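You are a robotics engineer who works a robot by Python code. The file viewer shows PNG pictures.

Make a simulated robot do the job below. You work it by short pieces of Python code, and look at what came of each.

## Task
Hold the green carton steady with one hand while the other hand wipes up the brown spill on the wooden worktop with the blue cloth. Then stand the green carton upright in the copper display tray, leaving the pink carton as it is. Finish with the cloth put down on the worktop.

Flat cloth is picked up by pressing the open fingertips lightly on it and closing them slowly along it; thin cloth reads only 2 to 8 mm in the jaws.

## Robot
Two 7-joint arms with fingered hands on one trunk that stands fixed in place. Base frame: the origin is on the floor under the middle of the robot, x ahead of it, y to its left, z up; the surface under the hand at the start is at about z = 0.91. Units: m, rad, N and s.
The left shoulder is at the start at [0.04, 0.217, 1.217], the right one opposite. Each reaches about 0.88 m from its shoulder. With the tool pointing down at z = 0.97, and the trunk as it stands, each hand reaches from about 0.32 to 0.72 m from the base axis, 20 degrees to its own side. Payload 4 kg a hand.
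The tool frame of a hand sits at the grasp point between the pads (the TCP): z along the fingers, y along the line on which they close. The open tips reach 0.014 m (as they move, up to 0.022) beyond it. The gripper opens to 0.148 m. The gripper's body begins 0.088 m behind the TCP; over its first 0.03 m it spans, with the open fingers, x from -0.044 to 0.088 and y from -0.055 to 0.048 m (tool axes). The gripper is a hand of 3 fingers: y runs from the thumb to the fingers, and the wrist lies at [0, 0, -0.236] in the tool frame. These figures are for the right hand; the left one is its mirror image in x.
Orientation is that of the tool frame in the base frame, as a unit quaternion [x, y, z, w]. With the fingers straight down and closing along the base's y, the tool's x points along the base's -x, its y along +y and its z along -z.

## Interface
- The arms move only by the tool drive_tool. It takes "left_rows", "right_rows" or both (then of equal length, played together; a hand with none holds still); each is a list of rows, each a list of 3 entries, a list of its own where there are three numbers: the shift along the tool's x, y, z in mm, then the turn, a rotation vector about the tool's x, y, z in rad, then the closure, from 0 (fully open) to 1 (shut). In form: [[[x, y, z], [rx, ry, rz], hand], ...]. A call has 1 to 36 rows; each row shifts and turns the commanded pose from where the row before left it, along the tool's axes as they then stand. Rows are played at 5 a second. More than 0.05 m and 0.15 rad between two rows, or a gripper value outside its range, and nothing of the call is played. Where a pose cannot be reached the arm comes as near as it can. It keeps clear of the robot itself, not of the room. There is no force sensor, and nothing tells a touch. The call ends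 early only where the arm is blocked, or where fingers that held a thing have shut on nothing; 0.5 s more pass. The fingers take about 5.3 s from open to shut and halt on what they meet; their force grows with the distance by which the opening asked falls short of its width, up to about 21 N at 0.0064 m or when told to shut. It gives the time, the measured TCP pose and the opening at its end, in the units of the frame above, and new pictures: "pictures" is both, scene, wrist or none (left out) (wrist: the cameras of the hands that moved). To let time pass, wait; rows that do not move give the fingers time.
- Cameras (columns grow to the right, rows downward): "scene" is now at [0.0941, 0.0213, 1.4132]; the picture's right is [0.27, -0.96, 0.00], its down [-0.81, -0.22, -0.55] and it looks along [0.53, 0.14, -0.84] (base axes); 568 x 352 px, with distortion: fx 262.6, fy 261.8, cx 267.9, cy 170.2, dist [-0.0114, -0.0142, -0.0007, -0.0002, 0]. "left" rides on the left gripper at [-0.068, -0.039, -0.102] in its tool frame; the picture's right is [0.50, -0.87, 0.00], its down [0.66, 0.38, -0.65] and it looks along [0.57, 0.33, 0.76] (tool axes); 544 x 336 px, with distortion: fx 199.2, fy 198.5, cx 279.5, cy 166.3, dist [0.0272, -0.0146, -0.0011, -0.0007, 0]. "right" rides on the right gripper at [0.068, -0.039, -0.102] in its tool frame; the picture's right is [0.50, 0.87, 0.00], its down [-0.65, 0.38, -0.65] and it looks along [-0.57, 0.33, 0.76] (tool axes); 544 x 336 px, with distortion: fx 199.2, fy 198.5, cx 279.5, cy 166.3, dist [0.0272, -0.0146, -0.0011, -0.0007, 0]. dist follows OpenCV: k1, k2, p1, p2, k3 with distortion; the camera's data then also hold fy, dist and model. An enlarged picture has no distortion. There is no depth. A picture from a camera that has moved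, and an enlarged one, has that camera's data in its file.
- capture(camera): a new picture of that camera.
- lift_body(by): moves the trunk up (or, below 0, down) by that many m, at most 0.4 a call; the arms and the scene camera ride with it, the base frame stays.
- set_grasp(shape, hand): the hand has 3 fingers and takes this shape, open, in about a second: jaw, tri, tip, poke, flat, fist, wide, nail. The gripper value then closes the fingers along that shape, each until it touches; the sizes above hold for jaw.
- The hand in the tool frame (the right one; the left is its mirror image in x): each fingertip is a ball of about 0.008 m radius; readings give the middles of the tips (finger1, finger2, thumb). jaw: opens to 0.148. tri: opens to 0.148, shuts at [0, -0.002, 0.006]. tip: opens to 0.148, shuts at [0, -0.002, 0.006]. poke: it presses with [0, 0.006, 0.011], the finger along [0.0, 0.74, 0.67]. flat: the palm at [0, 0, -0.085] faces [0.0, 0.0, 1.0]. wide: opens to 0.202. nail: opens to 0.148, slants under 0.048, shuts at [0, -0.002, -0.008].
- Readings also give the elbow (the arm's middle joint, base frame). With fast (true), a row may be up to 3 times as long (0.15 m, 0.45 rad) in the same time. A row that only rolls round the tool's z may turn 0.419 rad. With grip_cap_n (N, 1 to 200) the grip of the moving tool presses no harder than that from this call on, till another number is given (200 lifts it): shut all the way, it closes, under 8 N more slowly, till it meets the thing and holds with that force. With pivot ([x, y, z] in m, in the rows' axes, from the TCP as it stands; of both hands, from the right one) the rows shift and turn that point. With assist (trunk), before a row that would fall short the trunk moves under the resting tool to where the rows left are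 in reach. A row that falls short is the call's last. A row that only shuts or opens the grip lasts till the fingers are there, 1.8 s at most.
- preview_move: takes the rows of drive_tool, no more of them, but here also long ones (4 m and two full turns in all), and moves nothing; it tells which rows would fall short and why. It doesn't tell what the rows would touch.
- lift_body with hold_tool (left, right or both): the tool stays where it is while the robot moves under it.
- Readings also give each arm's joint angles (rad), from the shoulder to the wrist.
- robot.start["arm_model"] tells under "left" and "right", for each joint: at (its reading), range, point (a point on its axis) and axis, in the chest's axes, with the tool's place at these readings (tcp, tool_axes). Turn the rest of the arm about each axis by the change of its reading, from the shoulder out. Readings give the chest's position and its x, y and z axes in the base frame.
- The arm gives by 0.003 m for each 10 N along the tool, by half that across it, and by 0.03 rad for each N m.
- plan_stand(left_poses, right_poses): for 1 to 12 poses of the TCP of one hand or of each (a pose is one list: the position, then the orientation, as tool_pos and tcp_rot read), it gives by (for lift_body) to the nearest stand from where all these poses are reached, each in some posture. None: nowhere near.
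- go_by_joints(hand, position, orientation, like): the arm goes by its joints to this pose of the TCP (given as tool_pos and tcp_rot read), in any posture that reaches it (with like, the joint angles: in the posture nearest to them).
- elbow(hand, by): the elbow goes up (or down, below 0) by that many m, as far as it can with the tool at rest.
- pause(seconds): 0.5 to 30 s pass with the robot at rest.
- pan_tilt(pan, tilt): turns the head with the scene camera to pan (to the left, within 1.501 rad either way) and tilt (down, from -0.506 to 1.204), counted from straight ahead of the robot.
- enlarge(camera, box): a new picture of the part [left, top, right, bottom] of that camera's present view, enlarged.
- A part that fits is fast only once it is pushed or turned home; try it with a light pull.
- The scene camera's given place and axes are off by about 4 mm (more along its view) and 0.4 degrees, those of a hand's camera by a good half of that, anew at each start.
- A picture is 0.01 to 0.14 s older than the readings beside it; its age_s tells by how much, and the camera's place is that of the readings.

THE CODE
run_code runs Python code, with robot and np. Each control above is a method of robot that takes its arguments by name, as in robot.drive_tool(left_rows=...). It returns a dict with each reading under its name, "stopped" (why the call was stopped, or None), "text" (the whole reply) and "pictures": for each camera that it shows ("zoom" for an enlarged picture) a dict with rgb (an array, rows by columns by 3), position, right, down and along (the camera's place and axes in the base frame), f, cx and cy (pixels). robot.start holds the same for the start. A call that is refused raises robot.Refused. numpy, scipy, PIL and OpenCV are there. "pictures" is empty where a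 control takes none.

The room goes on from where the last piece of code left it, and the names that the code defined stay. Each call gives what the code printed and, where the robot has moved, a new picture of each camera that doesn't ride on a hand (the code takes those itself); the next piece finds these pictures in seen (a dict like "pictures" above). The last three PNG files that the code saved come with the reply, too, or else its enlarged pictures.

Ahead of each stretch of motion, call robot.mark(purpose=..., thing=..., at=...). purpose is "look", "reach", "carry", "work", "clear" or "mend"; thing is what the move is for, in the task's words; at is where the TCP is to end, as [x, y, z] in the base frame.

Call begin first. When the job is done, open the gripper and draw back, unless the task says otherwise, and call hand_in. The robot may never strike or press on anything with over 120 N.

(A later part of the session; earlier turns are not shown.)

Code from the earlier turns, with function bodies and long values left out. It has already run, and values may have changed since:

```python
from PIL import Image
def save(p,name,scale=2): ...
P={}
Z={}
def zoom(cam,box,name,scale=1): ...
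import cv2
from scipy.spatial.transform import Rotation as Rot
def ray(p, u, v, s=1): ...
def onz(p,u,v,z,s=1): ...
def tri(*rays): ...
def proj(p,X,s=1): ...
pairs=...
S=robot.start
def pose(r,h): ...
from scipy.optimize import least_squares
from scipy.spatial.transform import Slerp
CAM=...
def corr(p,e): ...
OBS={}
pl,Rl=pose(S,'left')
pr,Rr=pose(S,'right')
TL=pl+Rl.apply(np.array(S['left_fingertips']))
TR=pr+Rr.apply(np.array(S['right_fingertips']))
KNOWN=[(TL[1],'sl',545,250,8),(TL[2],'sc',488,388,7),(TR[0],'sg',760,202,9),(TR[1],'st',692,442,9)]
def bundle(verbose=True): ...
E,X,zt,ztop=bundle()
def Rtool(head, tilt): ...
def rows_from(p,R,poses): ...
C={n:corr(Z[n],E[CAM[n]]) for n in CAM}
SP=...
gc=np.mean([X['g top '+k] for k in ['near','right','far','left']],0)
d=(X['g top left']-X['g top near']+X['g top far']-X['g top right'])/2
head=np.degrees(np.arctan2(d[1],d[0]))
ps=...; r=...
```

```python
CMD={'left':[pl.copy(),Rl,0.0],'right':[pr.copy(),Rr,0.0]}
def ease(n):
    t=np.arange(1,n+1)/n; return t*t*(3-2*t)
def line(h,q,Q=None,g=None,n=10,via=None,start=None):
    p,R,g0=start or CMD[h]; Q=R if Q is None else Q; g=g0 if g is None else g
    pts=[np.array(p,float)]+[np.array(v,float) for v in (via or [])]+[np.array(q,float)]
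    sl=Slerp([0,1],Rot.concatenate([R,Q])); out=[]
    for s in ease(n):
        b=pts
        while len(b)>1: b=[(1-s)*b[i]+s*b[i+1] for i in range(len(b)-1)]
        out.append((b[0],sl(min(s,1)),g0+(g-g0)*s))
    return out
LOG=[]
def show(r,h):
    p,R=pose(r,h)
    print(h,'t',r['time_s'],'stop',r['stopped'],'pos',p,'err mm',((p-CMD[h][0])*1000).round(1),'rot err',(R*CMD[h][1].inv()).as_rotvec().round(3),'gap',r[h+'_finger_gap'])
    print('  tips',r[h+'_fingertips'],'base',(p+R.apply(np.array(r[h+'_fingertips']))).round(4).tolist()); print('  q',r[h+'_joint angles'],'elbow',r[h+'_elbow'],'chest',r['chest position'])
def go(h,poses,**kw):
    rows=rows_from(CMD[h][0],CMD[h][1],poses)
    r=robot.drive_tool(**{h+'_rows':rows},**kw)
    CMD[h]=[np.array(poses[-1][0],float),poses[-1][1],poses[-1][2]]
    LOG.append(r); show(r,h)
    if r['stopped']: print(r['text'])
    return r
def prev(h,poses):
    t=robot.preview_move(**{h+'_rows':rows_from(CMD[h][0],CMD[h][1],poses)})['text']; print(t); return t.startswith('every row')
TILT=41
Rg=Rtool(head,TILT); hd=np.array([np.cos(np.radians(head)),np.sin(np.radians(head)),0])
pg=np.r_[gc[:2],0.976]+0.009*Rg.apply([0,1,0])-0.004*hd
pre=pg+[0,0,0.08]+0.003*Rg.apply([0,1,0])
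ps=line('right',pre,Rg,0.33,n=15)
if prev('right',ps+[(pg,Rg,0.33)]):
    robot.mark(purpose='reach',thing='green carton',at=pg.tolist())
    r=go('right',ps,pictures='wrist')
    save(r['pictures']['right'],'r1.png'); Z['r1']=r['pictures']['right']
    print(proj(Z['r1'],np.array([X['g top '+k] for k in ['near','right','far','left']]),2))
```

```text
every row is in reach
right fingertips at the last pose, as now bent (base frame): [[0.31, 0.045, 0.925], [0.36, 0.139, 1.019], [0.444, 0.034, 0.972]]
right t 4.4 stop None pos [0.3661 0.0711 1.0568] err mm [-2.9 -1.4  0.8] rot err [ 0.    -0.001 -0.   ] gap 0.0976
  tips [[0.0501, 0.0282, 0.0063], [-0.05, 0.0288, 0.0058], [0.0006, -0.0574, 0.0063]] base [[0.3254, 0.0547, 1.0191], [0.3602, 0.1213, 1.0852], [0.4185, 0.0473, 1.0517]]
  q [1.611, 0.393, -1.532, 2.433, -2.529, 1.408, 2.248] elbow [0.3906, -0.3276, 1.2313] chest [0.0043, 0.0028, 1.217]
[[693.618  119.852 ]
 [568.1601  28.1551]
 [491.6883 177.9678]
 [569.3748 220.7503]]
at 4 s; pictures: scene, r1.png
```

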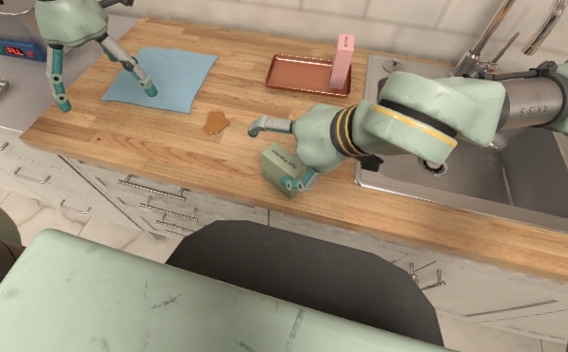

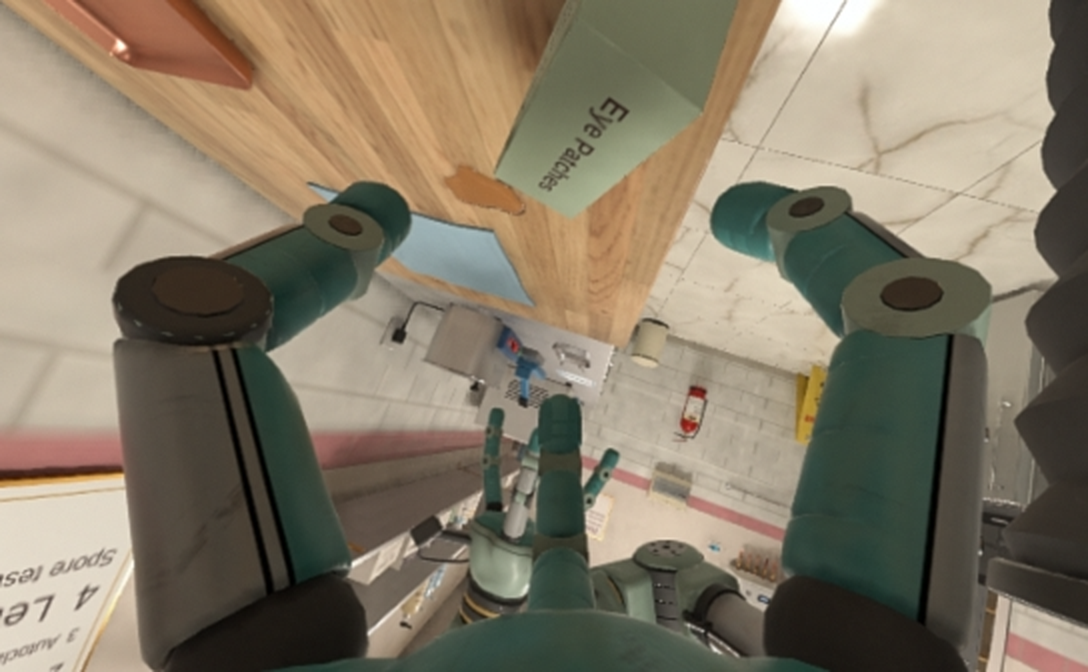

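```python
zoom('right',[200,5,365,160],'r1g',2)
zoom('scene',[255,25,370,105],'st2',2)
zoom('right',[140,70,290,160],'r1c',2)
```

```text
r1g (333, 544, 3) {'position': array([ 0.3455, -0.0511,  1.0892]), 'right': array([-0.9419,  0.0746, -0.3274]), 'down': array([-0.3025,  0.2346,  0.9238]), 'along': array([ 0.1458,  0.9692, -0.1984]), 'f': np.float64(432.2), 'cx': np.float64(265.3), 'cy': np.float64(346.2), 'age_s': np.float64(0.044)}
st2 (351, 568, 3) {'position': array([0.0939, 0.021 , 1.4132]), 'right': array([ 0.2658, -0.964 ,  0.0005]), 'down': array([-0.8066, -0.2226, -0.5475]), 'along': array([ 0.5279,  0.1452, -0.8368]), 'f': np.float64(1134.1), 'cx': np.float64(89.6), 'cy': np.float64(633.2), 'age_s': np.float64(0.031)}
r1c (333, 544, 3) {'position': array([ 0.3455, -0.0511,  1.0892]), 'right': array([-0.9419,  0.0746, -0.3274]), 'down': array([-0.3025,  0.2346,  0.9238]), 'along': array([ 0.1458,  0.9692, -0.1984]), 'f': np.float64(729.8), 'cx': np.float64(505.3), 'cy': np.float64(353.3), 'age_s': np.float64(0.044)}
at 4 s; pictures: r1g.png, st2.png, r1c.png
```

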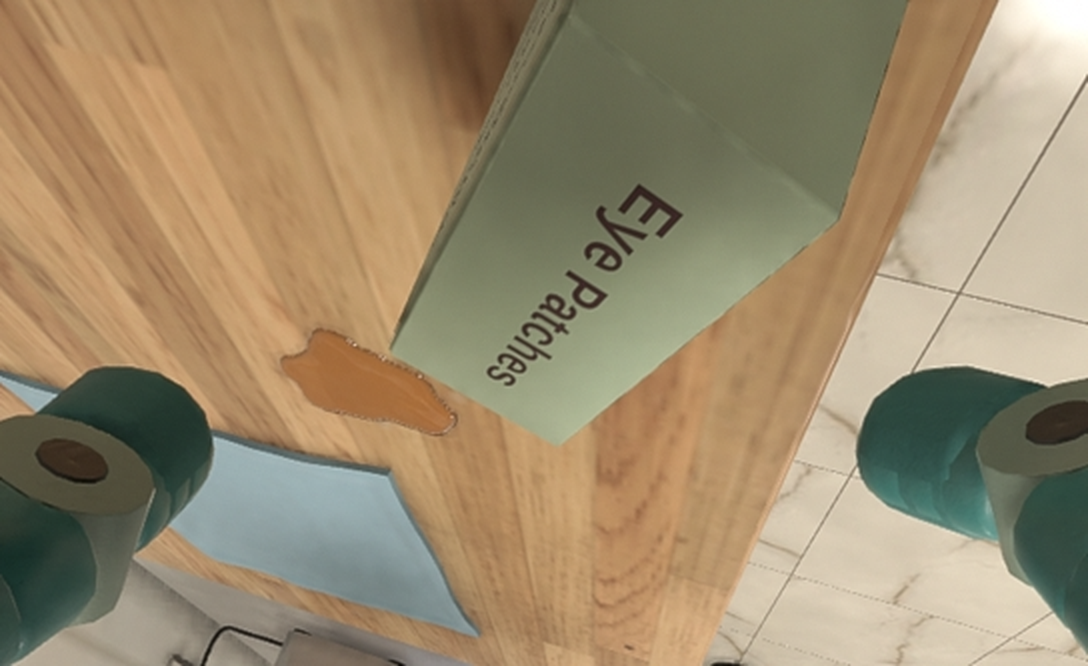

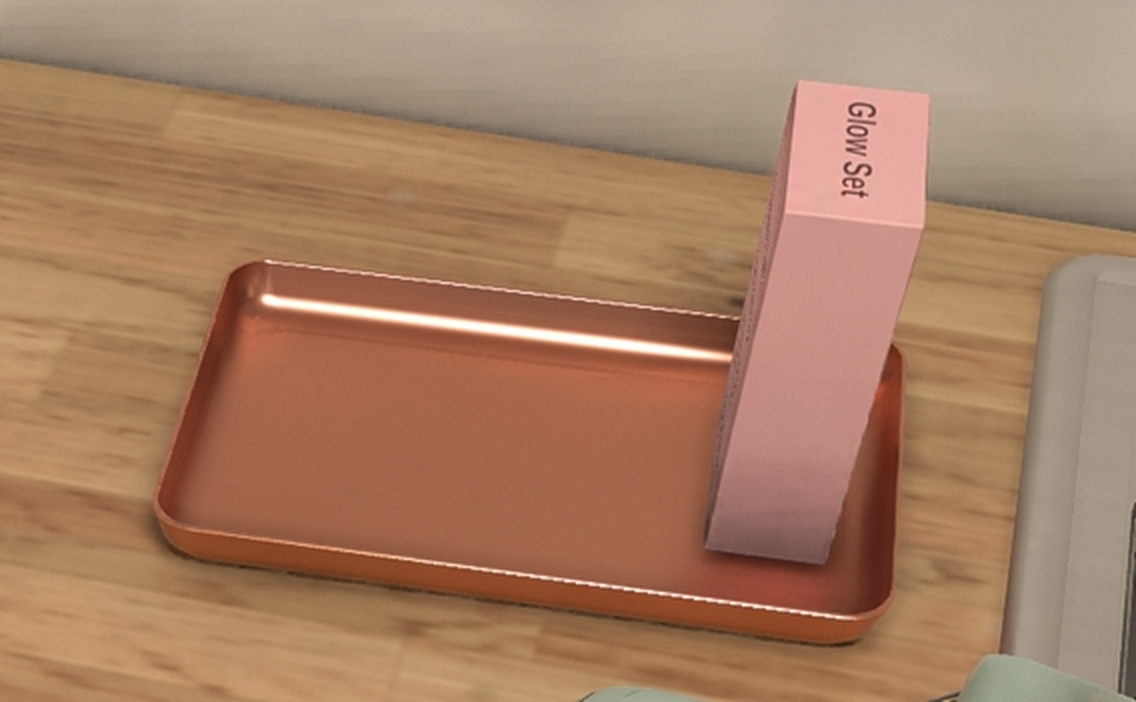

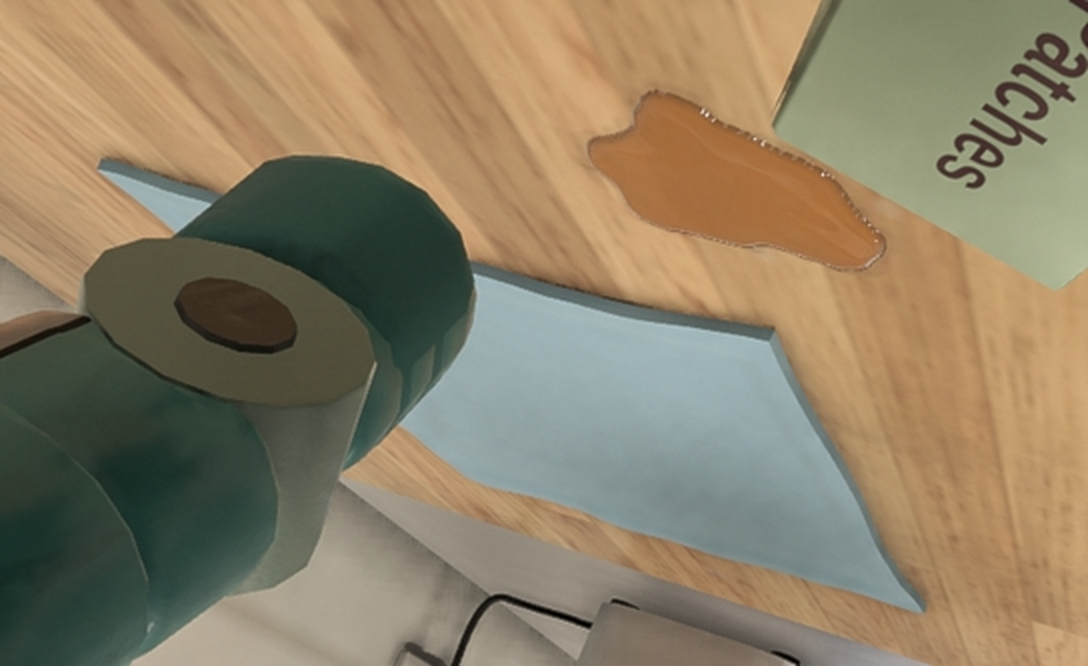

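```python
CAM.update({'r1g':'right','r1c':'right','st2':'scene'})
OBS['g top near'][1].append(('r1g',839,220));OBS['g top right'][1].append(('r1g',570,14));OBS['g top far'][1].append(('r1g',390,353));OBS['g top left'][1].append(('r1g',558,446))
OBS['cloth near right'][1].append(('r1c',770,339));OBS['cloth far right'][1].append(('r1c',97,168));OBS['cloth near left'][1].append(('r1c',922,611))
for k,a,b in [('pink top nl',(786,211),(357,497)),('pink top nr',(922,227),(216,466)),('pink top fl',(798,81),(306,596)),('pink top fr',(929,95),(176,572)),('pink bot nl',(705,548),(445,177)),('pink bot nr',(826,564),(335,145))]:
    OBS[k]=('free',[('st2',*a),('rt',*b)])
E,X,zt,ztop=bundle()
gc=np.mean([X['g top '+k] for k in ['near','right','far','left']],0)
d=(X['g top left']-X['g top near']+X['g top far']-X['g top right'])/2; print(gc,np.degrees(np.arctan2(d[1],d[0])),np.linalg.norm(d),np.linalg.norm(X['g top near']-X['g top right']))
```

```text
cost 13.822616984580533 zt,ztop [0.9122 1.0009] [0.0011 0.0008]
{'scene': array([ 0.0001,  0.0034, -0.001 , -0.0008, -0.0034, -0.0008]), 'left': array([-0.0005,  0.0005, -0.0004,  0.0002, -0.0006, -0.0013]), 'right': array([-0.0021, -0.0011,  0.0025,  0.0031,  0.0019,  0.0005])}
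g top near [0.3454 0.0426 1.001 ]
g top right [0.3799 0.0241 1.0008]
g top far [0.4192 0.0978 1.001 ]
g top left [0.3849 0.1163 1.001 ]
g bot near [0.3457 0.0425 0.9122]
g bot right [0.3803 0.0244 0.9122]
cloth near right [0.5175 0.3537 0.9175]
cloth far right [0.777  0.3742 0.9168]
cloth far left [0.7584 0.633  0.919 ]
plank corner [0.4889 0.2452 0.9122]
stain [0.4657 0.2678 0.9122]
cloth near left [0.5031 0.6154 0.9181]
knot [0.3817 0.5392 0.9122]
plank [0.3656 0.558  0.9123]
plank2 [0.4039 0.5573 0.9122]
pink top nl [0.7148 0.0168 1.038 ]
pink top nr [ 0.7225 -0.0214  1.0351]
pink top fl [0.783  0.0218 1.038 ]
pink top fr [ 0.7863 -0.0168  1.0379]
pink bot nl [0.7182 0.0171 0.9186]
pink bot nr [ 0.7145 -0.0216  0.9235]
[0.3824 0.0702 1.0009] 61.88722195321782 0.08356496670016904 0.03916303390621698
at 4 s; pictures: none, as the robot has not moved
```

```python
CMD['right'][0]=pose(LOG[-1],'right')[0]
pg=np.r_[gc[:2],0.974]+0.0094*Rg.apply([0,1,0])-0.004*hd
robot.mark(purpose='reach',thing='green carton',at=pg.tolist())
r=go('right',line('right',pg,Rg,0.38,n=7),pictures='wrist')
p,R=pose(r,'right'); e=R.inv().apply(p-pg); print('err tool',e)
save(r['pictures']['right'],'r2.png')
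if np.abs(e[1])<0.0015 and np.linalg.norm(e)<0.003:
    r=go('right',[(pg,Rg,1.0)]*2,grip_cap_n=10,pictures='wrist')
    save(r['pictures']['right'],'r3.png')
    zoom('scene',[240,115,350,205],'sg3',2)
```

```text
right t 6.2 stop None pos [0.3735 0.0712 0.9741] err mm [1.3 0.1 0.1] rot err [ 0.    -0.001 -0.   ] gap 0.0916
  tips [[0.0473, 0.0263, 0.0054], [-0.0471, 0.0267, 0.0066], [-0.0002, -0.0544, 0.0054]] base [[0.3352, 0.0552, 0.9389], [0.3687, 0.1189, 1.0], [0.4232, 0.0489, 0.9702]]
  q [1.44, 0.403, -1.693, 2.389, -2.772, 1.34, 2.257] elbow [0.3813, -0.3319, 1.168] chest [0.0033, 0.0024, 1.215]
err tool [-0.0006 -0.0011  0.0004]
right t 10.2 stop None pos [0.3736 0.0714 0.9744] err mm [1.4 0.3 0.4] rot err [ 0.    -0.001 -0.   ] gap 0.0063
  tips [[0.0057, 0.0023, 0.0049], [-0.0058, 0.0006, 0.0051], [0.0, -0.0118, 0.004]] base [[0.3711, 0.0715, 0.967], [0.3767, 0.0785, 0.9744], [0.3853, 0.0682, 0.9714]]
  q [1.44, 0.403, -1.691, 2.389, -2.77, 1.34, 2.257] elbow [0.3813, -0.3319, 1.168] chest [0.0034, 0.0025, 1.215]
sg3 (351, 568, 3) {'position': array([0.094 , 0.021 , 1.4126]), 'right': array([ 0.2658, -0.964 ,  0.0004]), 'down': array([-0.8066, -0.2226, -0.5475]), 'along': array([ 0.5279,  0.1452, -0.8368]), 'f': np.float64(1019.0), 'cx': np.float64(178.5), 'cy': np.float64(215.1), 'age_s': np.float64(0.027)}
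at 10 s; pictures: scene, r2.png, r3.png, sg3.png
```

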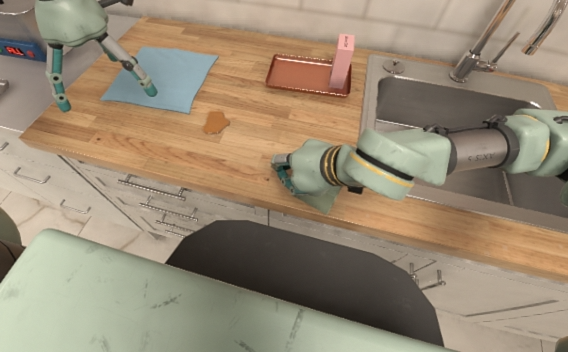

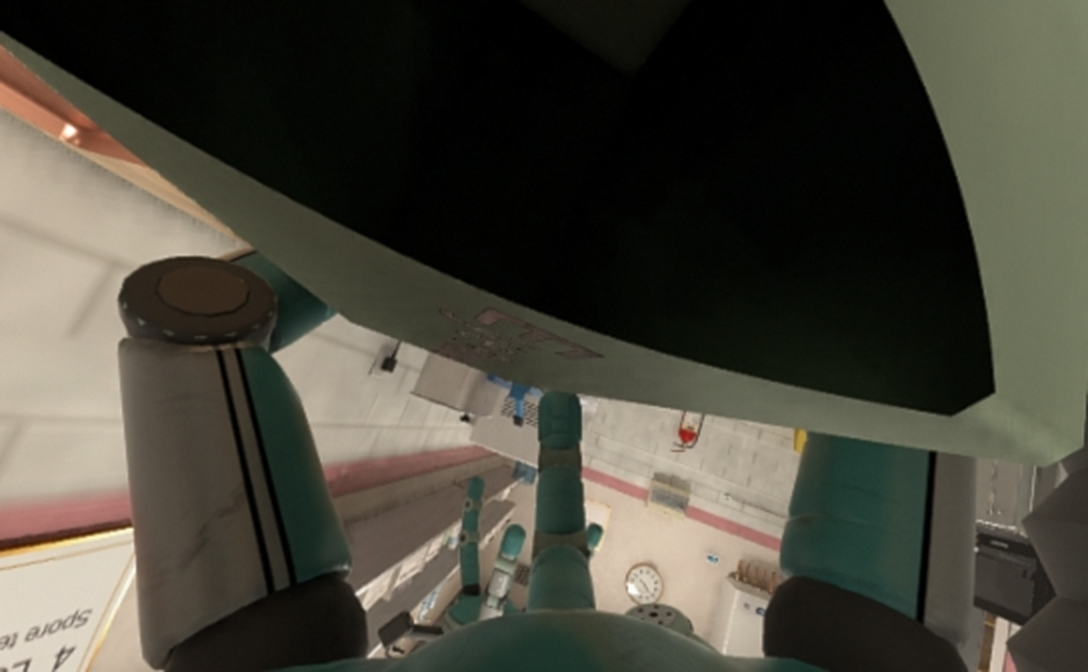

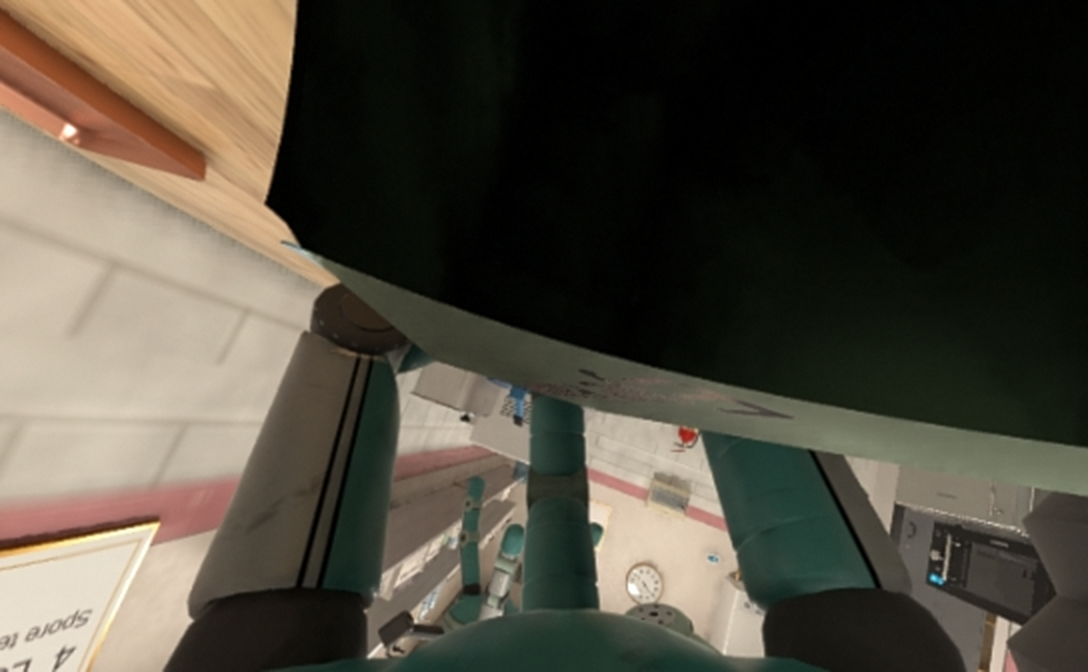

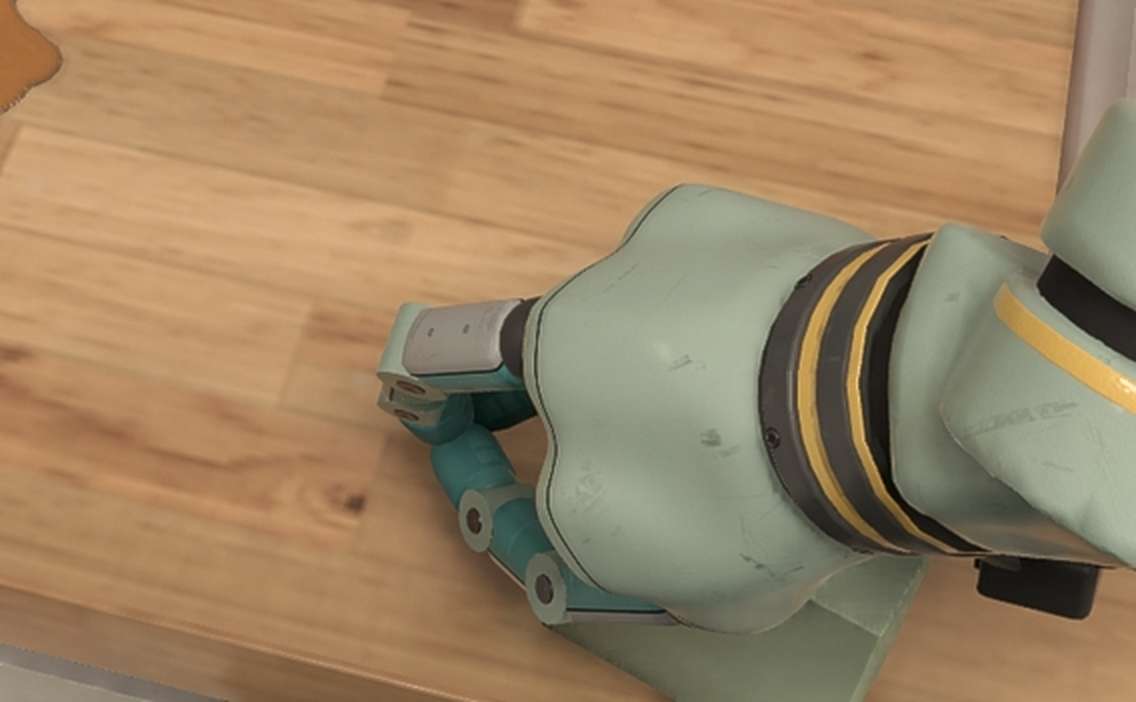

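```python
zoom('scene',[265,150,365,230],'sg4',2)
zoom('scene',[290,180,345,220],'sg5',2)
r=robot.capture(camera='left'); save(r['pictures']['left'],'l1.png')
for r in LOG[-2:]: print(r['text'])
```

```text
sg4 (351, 568, 3) {'position': array([0.094 , 0.021 , 1.4126]), 'right': array([ 0.2658, -0.964 ,  0.0004]), 'down': array([-0.8066, -0.2226, -0.5475]), 'along': array([ 0.5279,  0.1452, -0.8368]), 'f': np.float64(1146.1), 'cx': np.float64(77.8), 'cy': np.float64(88.3), 'age_s': np.float64(0.027)}
sg5 (351, 568, 3) {'position': array([0.094 , 0.021 , 1.4126]), 'right': array([ 0.2658, -0.964 ,  0.0004]), 'down': array([-0.8066, -0.2226, -0.5475]), 'along': array([ 0.5279,  0.1452, -0.8368]), 'f': np.float64(2292.3), 'cx': np.float64(-149.7), 'cy': np.float64(-86.0), 'age_s': np.float64(0.027)}
time_s: 6.2
left_tool_pos: [0.3847, 0.3967, 1.1091]
left_tcp_rot: [0.0, 1.0, -0.001, -0.001]
left_finger_gap: 0.1479
left_shape: jaw
left_fingertips: [[-0.0712, 0.0408, 0.0057], [0.071, 0.0408, 0.006], [-0.0002, -0.0817, 0.0055]]
left_joint angles: [1.677, 1.257, -1.243, 1.991, -2.367, 2.534, -1.801]
left_elbow: [0.1764, 0.5549, 1.2412]
right_tool_pos: [0.3735, 0.0712, 0.9741]
right_tcp_rot: [-0.482, 0.803, 0.18, 0.301]
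right_finger_gap: 0.0916
right_shape: jaw
right_fingertips: [[0.0473, 0.0263, 0.0054], [-0.0471, 0.0267, 0.0066], [-0.0002, -0.0544, 0.0054]]
right_joint angles: [1.44, 0.403, -1.693, 2.389, -2.772, 1.34, 2.257]
right_elbow: [0.3813, -0.3319, 1.168]
right joints allow a turn about the tool's z of: [1.222, -5.76]
trunk travel left (down, up): [-0.387, 0.118]
chest position: [0.0033, 0.0024, 1.215]
chest axes: [[1.0, 0.0, -0.0038], [0.0, 1.0, -0.0014], [0.0038, 0.0014, 1.0]]
head pan, tilt: [0.269, 0.988]
time_s: 10.2
left_tool_pos: [0.3848, 0.397, 1.109]
left_tcp_rot: [0.0, 1.0, -0.001, -0.001]
left_finger_gap: 0.1479
left_shape: jaw
left_fingertips: [[-0.0712, 0.0408, 0.0057], [0.071, 0.0408, 0.006], [-0.0002, -0.0817, 0.0055]]
left_joint angles: [1.677, 1.257, -1.243, 1.99, -2.367, 2.534, -1.801]
left_elbow: [0.1764, 0.5549, 1.2412]
right_tool_pos: [0.3736, 0.0714, 0.9744]
right_tcp_rot: [-0.482, 0.803, 0.18, 0.301]
right_finger_gap: 0.0063
right_shape: jaw
right_fingertips: [[0.0057, 0.0023, 0.0049], [-0.0058, 0.0006, 0.0051], [0.0, -0.0118, 0.004]]
right_joint angles: [1.44, 0.403, -1.691, 2.389, -2.77, 1.34, 2.257]
right_elbow: [0.3813, -0.3319, 1.168]
right joints allow a turn about the tool's z of: [1.222, -5.76]
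trunk travel left (down, up): [-0.387, 0.118]
chest position: [0.0034, 0.0025, 1.215]
chest axes: [[1.0, 0.0, -0.0039], [0.0, 1.0, -0.0015], [0.0039, 0.0015, 1.0]]
head pan, tilt: [0.269, 0.988]
at 10 s; pictures: sg4.png, sg5.png, l1.png
```

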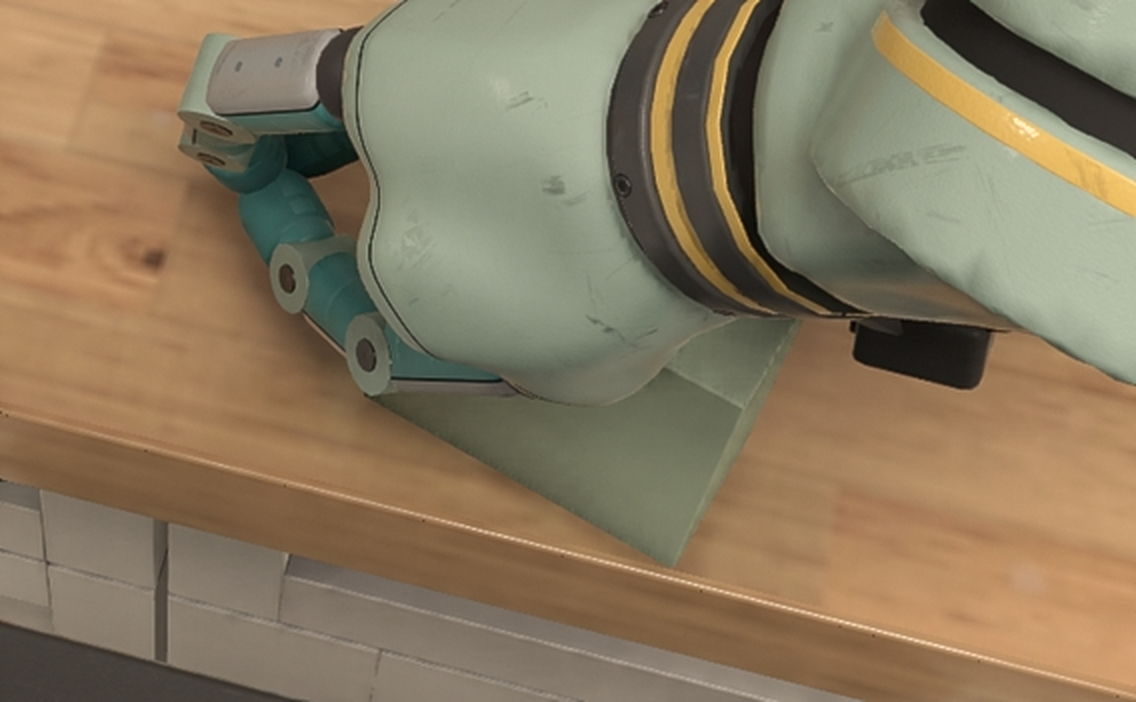

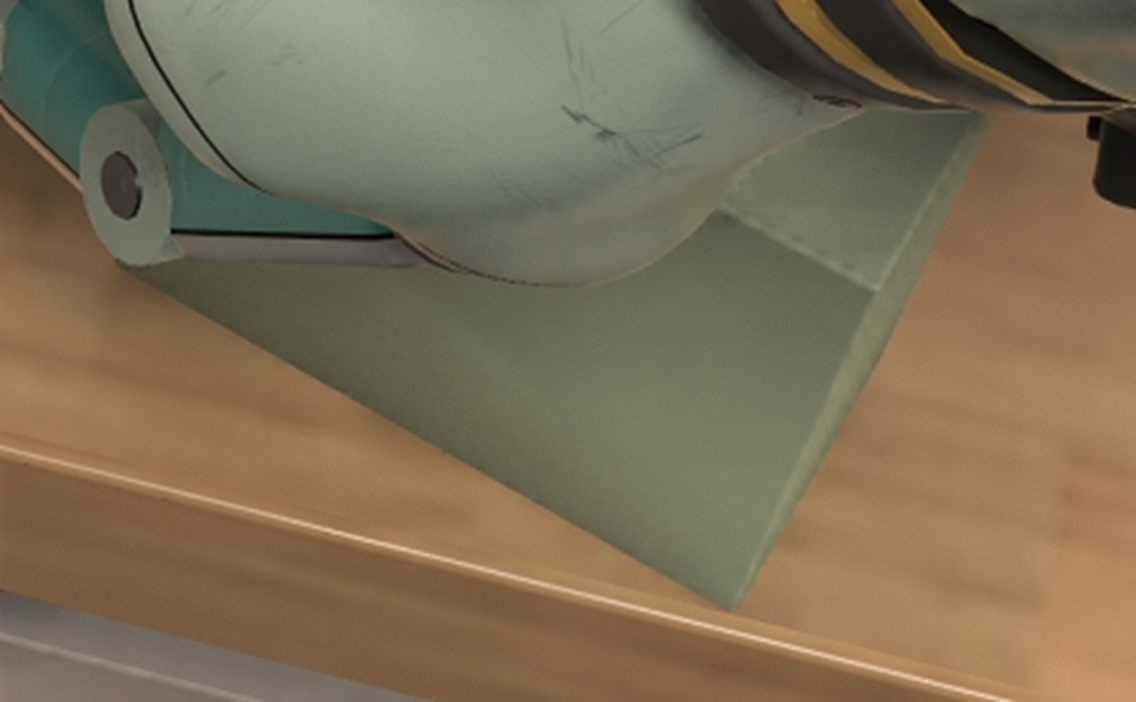

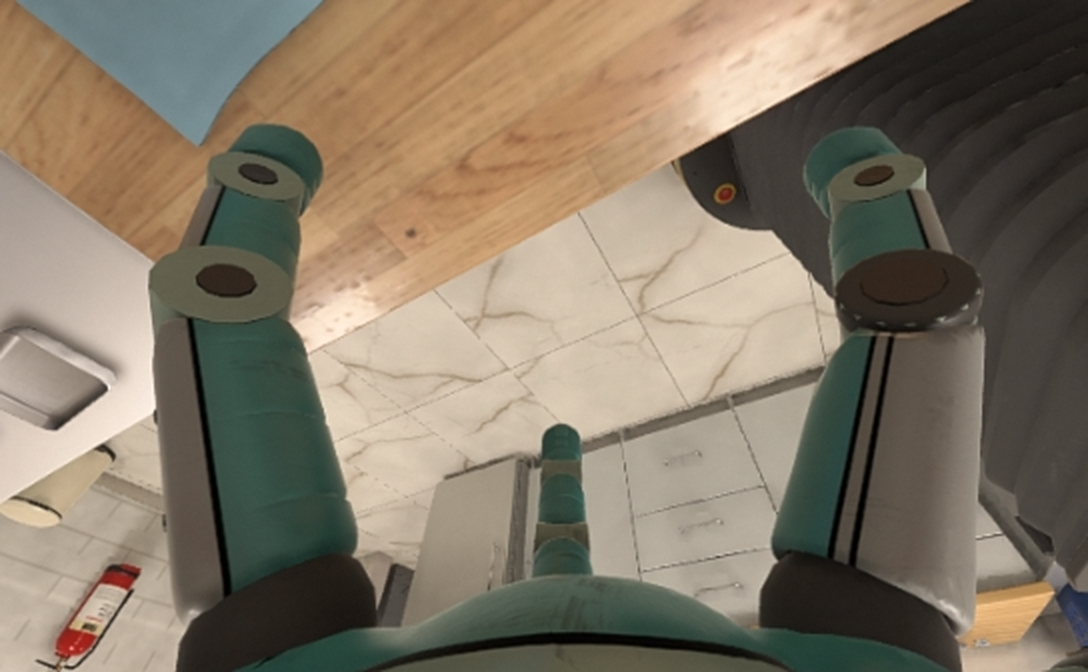

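```python
c4=corr(Z['sg4'],E['scene']);c5=corr(Z['sg5'],E['scene'])
print('bot near',onz(c5,733,610,zt,2),'bot left',onz(c5,115,262,zt,2),'top near',onz(c5,875,290,ztop,2),'top edge pts',onz(c5,720,210,ztop,2),onz(c5,983,115,ztop,2), 'bot edge',onz(c5,995,115,zt,2))
print('table edge',onz(c5,0,446,zt,2),onz(c5,1010,700,zt,2))
p2=corr(LOG[-2]['pictures']['right'],E['right']);p3=corr(LOG[-1]['pictures']['right'],E['right'])
print(p2['position'],p2['age_s'])
print(proj(p2,np.array([X['g top '+k] for k in ['near','right','far','left']]+[X['g bot near'],X['g bot right']]),2))
for uv in [(1045,465),(345,320),(545,390),(630,75),(590,355),(450,315)]:
    o,d=ray(p2,*uv,2); print(uv,'az',np.degrees(np.arctan2(d[1],d[0])).round(1),'el',np.degrees(np.arcsin(d[2])).round(1),onz(p2,*uv,ztop,2))
for k in ['near','right','far','left']:
    d=X['g top '+k]-p2['position']; print(k,np.degrees(np.arctan2(d[1],d[0])).round(1),np.degrees(np.arcsin(d[2]/np.linalg.norm(d))).round(1))
for i,p in enumerate([p2,p3]):
    im=(255*(p['rgb']/255.)**0.45).astype(np.uint8); save({'rgb':im},f'g{i}.png')
```

```text
bot near [ 0.3317 -0.0372  0.9122] bot left [0.3571 0.0426 0.9122] top near [ 0.3271 -0.0356  1.0009] top edge pts [ 0.332  -0.0192  1.0009] [ 0.3502 -0.0436  1.0009] bot edge [ 0.4067 -0.0587  0.9122]
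table edge [0.3293 0.0504 0.9122] [ 0.3291 -0.0697  0.9122]
[ 0.3554 -0.0492  1.0055] 0.027
[[638.7476 426.2504]
 [473.7636 363.2826]
 [434.0822 363.4398]
 [525.179  396.3259]
 [734.8028 101.313 ]
 [612.881    6.2865]]
(1045, 465) az 134.1 el -10.5 [ 0.3383 -0.0316  1.0009]
(345, 320) az 54.4 el -2.9 [0.4073 0.0234 1.0009]
(545, 390) az 82.2 el -3.3 [0.366  0.0288 1.0009]
(630, 75) az 78.1 el -45.2 [ 0.3563 -0.0448  1.0009]
(590, 355) az 86.7 el -10.1 [ 0.3568 -0.0238  1.0009]
(450, 315) az 66.0 el -8.6 [ 0.3677 -0.0217  1.0009]
near 96.2 -2.8
right 71.5 -3.5
far 66.5 -1.6
left 79.9 -1.5
at 10 s; pictures: g0.png, g1.png
```

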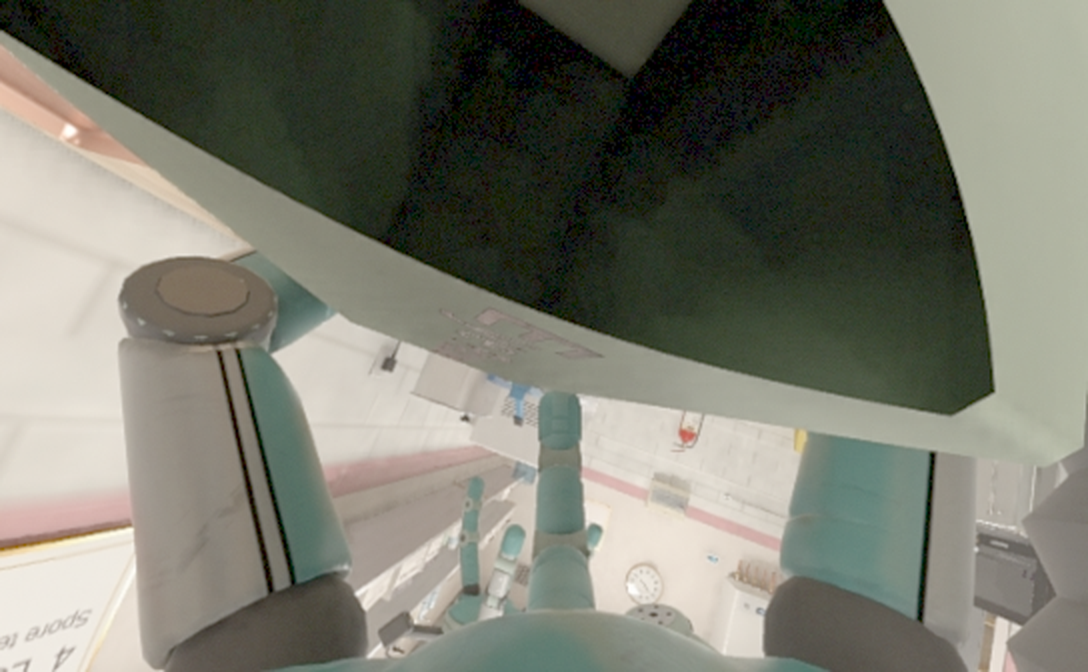

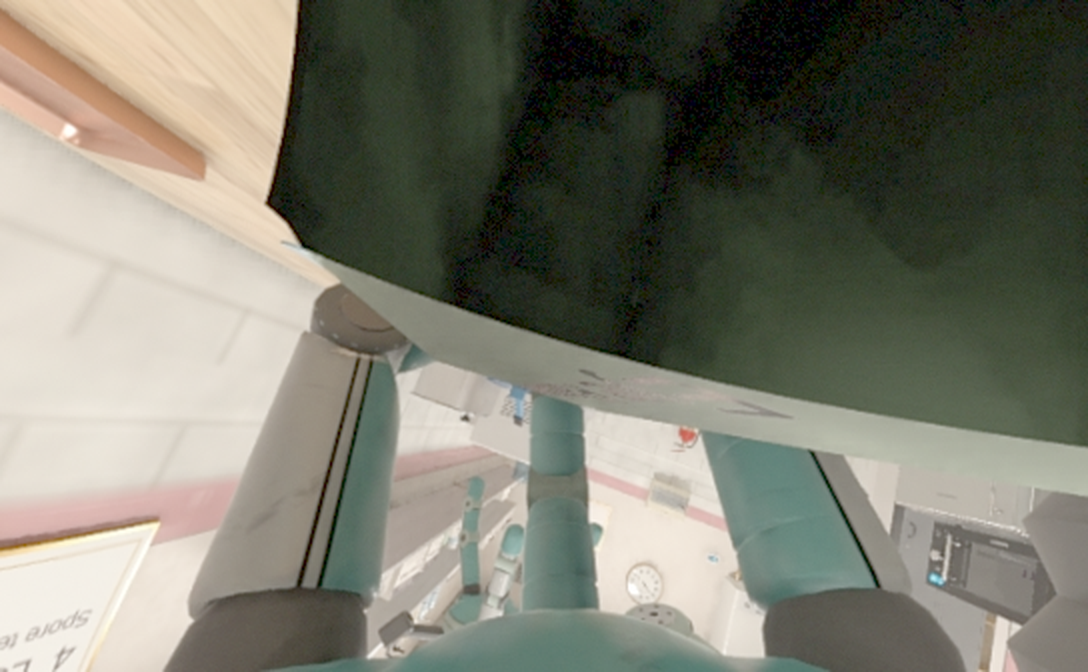

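```python
robot.mark(purpose='mend',thing='green carton',at=pg.tolist())
CMD['right'][2]=1.0
r=go('right',[(pg,Rg,0.65),(pg,Rg,0.30)],pictures='wrist')
save(r['pictures']['right'],'r4.png');Z['r4']=r['pictures']['right']
zoom('scene',[285,170,355,225],'sg6',2)
```

```text
right t 12.3 stop None pos [0.3735 0.0714 0.9745] err mm [1.3 0.3 0.5] rot err [ 0.    -0.001 -0.   ] gap 0.1029
  tips [[0.0513, 0.0288, 0.0056], [-0.0524, 0.0298, 0.0059], [0.0001, -0.059, 0.0056]] base [[0.3317, 0.054, 0.9366], [0.3676, 0.1237, 1.0044], [0.4273, 0.0468, 0.9703]]
  q [1.442, 0.403, -1.691, 2.389, -2.772, 1.34, 2.257] elbow [0.3813, -0.3319, 1.168] chest [0.0033, 0.0025, 1.215]
sg6 (351, 568, 3) {'position': array([0.0939, 0.021 , 1.4126]), 'right': array([ 0.2658, -0.964 ,  0.0004]), 'down': array([-0.8066, -0.2226, -0.5475]), 'along': array([ 0.5279,  0.1452, -0.8368]), 'f': np.float64(1665.3), 'cx': np.float64(-47.3), 'cy': np.float64(1.1), 'age_s': np.float64(0.017)}
at 12 s; pictures: scene, r4.png, sg6.png
```

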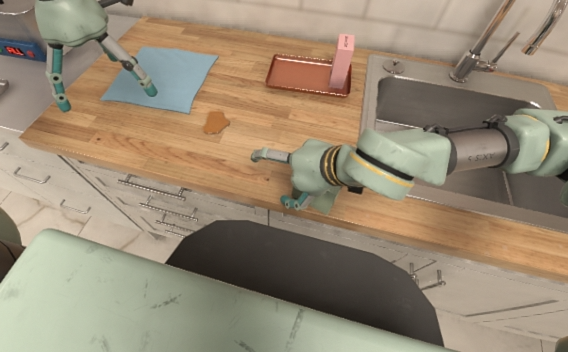

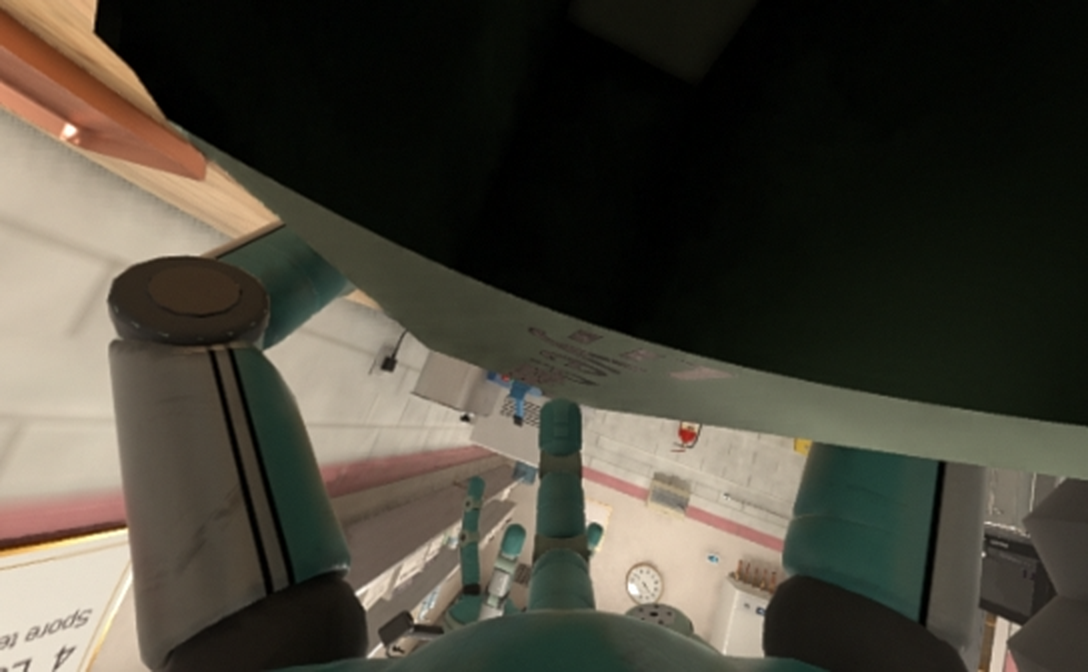

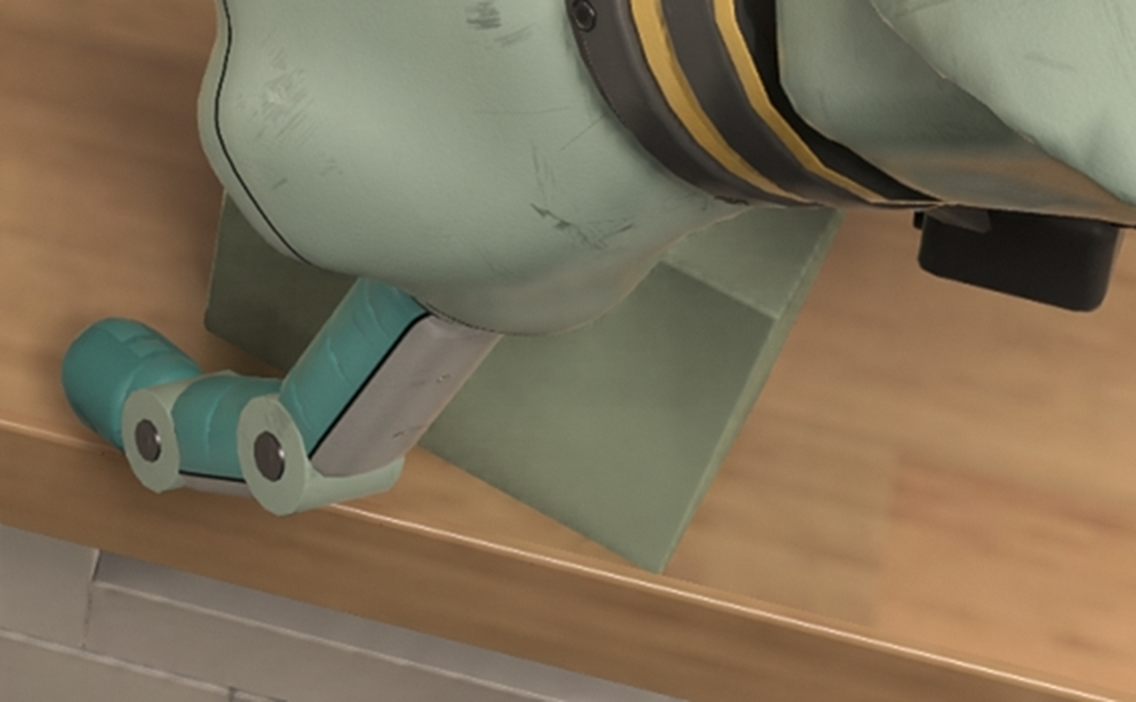

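```python
c6=corr(Z['sg6'],E['scene'])
bn=onz(c6,660,575,zt,2);bl=onz(c6,204,329,zt,2);tn=onz(c6,777,319,ztop,2)
print(bn,bl,tn,np.linalg.norm(bl-bn))
head2=np.degrees(np.arctan2(*(bl-bn)[[1,0]])); hd2=(bl-bn)/np.linalg.norm(bl-bn); ny=np.array([-hd2[1],hd2[0],0])
gc2=(bn+bl)/2-0.0196*ny; print(head2,gc2)
def corners(c,h,z0=zt,H=0.0887):
    u=np.array([np.cos(np.radians(h)),np.sin(np.radians(h)),0]);v=np.array([-u[1],u[0],0])
    return np.array([np.r_[c[:2],z]+a*0.0418*u+b*0.0196*v for z in (z0+H,z0) for a,b in [(-1,1),(-1,-1),(1,-1),(1,1)]])
p4=corr(Z['r4'],E['right']); print(proj(p4,corners(gc2,head2)[[2,3,6,7]],2))
for tilt in [41,40,39,38]:
    Rg2=Rtool(head2,tilt); pg2=np.r_[gc2[:2],0.974]+0.0094*ny-0.004*hd2
    print(tilt,pg2)
    prev('right',line('right',pg2,Rg2,0.33,n=8)+[(pg2+[0.005,0,0.03],Rg2,.33),(pg2+[0.04,0.01,0.06],Rg2,.33),([0.738,0.122,1.03],Rtool(4,tilt),.33),([0.738,0.122,0.975],Rtool(4,tilt),.33)])
```

```text
[ 0.331  -0.038   0.9122] [0.3548 0.0425 0.9122] [ 0.3306 -0.0376  1.0009] 0.08396251024059748
73.54347192262794 [ 0.3617 -0.0033  0.9122]
[[430.0108 349.6535]
 [599.5791 410.8155]
 [566.2176  24.085 ]
 [701.8255  92.1934]]
41 [ 0.3516 -0.0044  0.974 ]
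every row is in reach
right fingertips at the last pose, as now bent (base frame): [[0.702, 0.148, 0.937], [0.78, 0.155, 1.006], [0.747, 0.063, 0.972]]
40 [ 0.3516 -0.0044  0.974 ]
every row is in reach
right fingertips at the last pose, as now bent (base frame): [[0.701, 0.148, 0.938], [0.78, 0.154, 1.006], [0.747, 0.063, 0.972]]
39 [ 0.3516 -0.0044  0.974 ]
every row is in reach
right fingertips at the last pose, as now bent (base frame): [[0.701, 0.148, 0.939], [0.781, 0.154, 1.004], [0.747, 0.063, 0.972]]
38 [ 0.3516 -0.0044  0.974 ]
every row is in reach
right fingertips at the last pose, as now bent (base frame): [[0.7, 0.148, 0.939], [0.781, 0.154, 1.004], [0.747, 0.063, 0.971]]
at 12 s; pictures: scene
```

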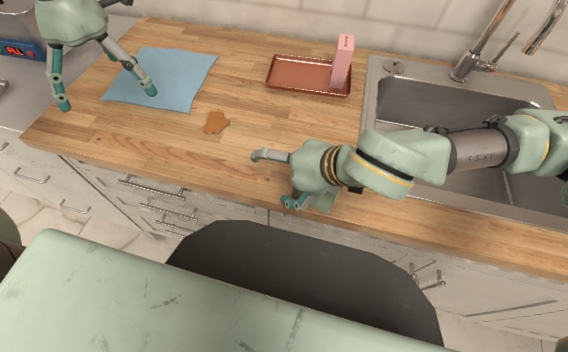

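```python
TILT=40
CMD['right'][0]=pose(LOG[-1],'right')[0]
Rg2=Rtool(head2,TILT); pg2=np.r_[gc2[:2],0.974]+0.0094*ny-0.004*hd2
robot.mark(purpose='mend',thing='green carton',at=pg2.tolist())
ps=line('right',pg2,Rg2,0.38,n=8,via=[(CMD['right'][0]+pg2)/2+0.006*ny])
r=go('right',ps,pictures='wrist')
Z['r5']=r['pictures']['right']
def overlay(p,e,pts,name):
    im=cv2.resize(p['rgb'],None,fx=2,fy=2,interpolation=cv2.INTER_CUBIC).copy()
    for u,v in proj(corr(p,e),pts,2):
        if abs(u)<5000 and abs(v)<5000: cv2.circle(im,(int(round(u)),int(round(v))),4,(255,0,0),1)
    Image.fromarray(im).save(name)
overlay(Z['r5'],E['right'],corners(gc2,head2),'r5.png')
zoom('scene',[280,145,370,225],'sg7',2);overlay(Z['sg7'],E['scene'],corners(gc2,head2),'sg7.png')
```

```text
right t 14.3 stop None pos [ 0.3522 -0.0046  0.9741] err mm [ 0.6 -0.2  0.1] rot err [ 0.004 -0.004 -0.001] gap 0.0925
  tips [[0.0471, 0.0271, 0.0064], [-0.047, 0.0267, 0.0054], [-0.0001, -0.0541, 0.0057]] base [[0.3173, -0.0274, 0.9387], [0.3377, 0.0407, 1.0003], [0.4051, -0.0164, 0.97]]
  q [1.478, 0.696, -1.735, 2.484, -2.506, 1.058, 1.972] elbow [0.3384, -0.4261, 1.1843] chest [0.0053, 0.0017, 1.2164]
sg7 (351, 568, 3) {'position': array([0.0937, 0.0204, 1.4135]), 'right': array([ 0.2658, -0.964 ,  0.    ]), 'down': array([-0.8065, -0.2224, -0.5477]), 'along': array([ 0.528 ,  0.1456, -0.8366]), 'f': np.float64(1146.1), 'cx': np.float64(33.9), 'cy': np.float64(110.1), 'age_s': np.float64(0.04)}
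at 14 s; pictures: scene, r5.png, sg7.png
```

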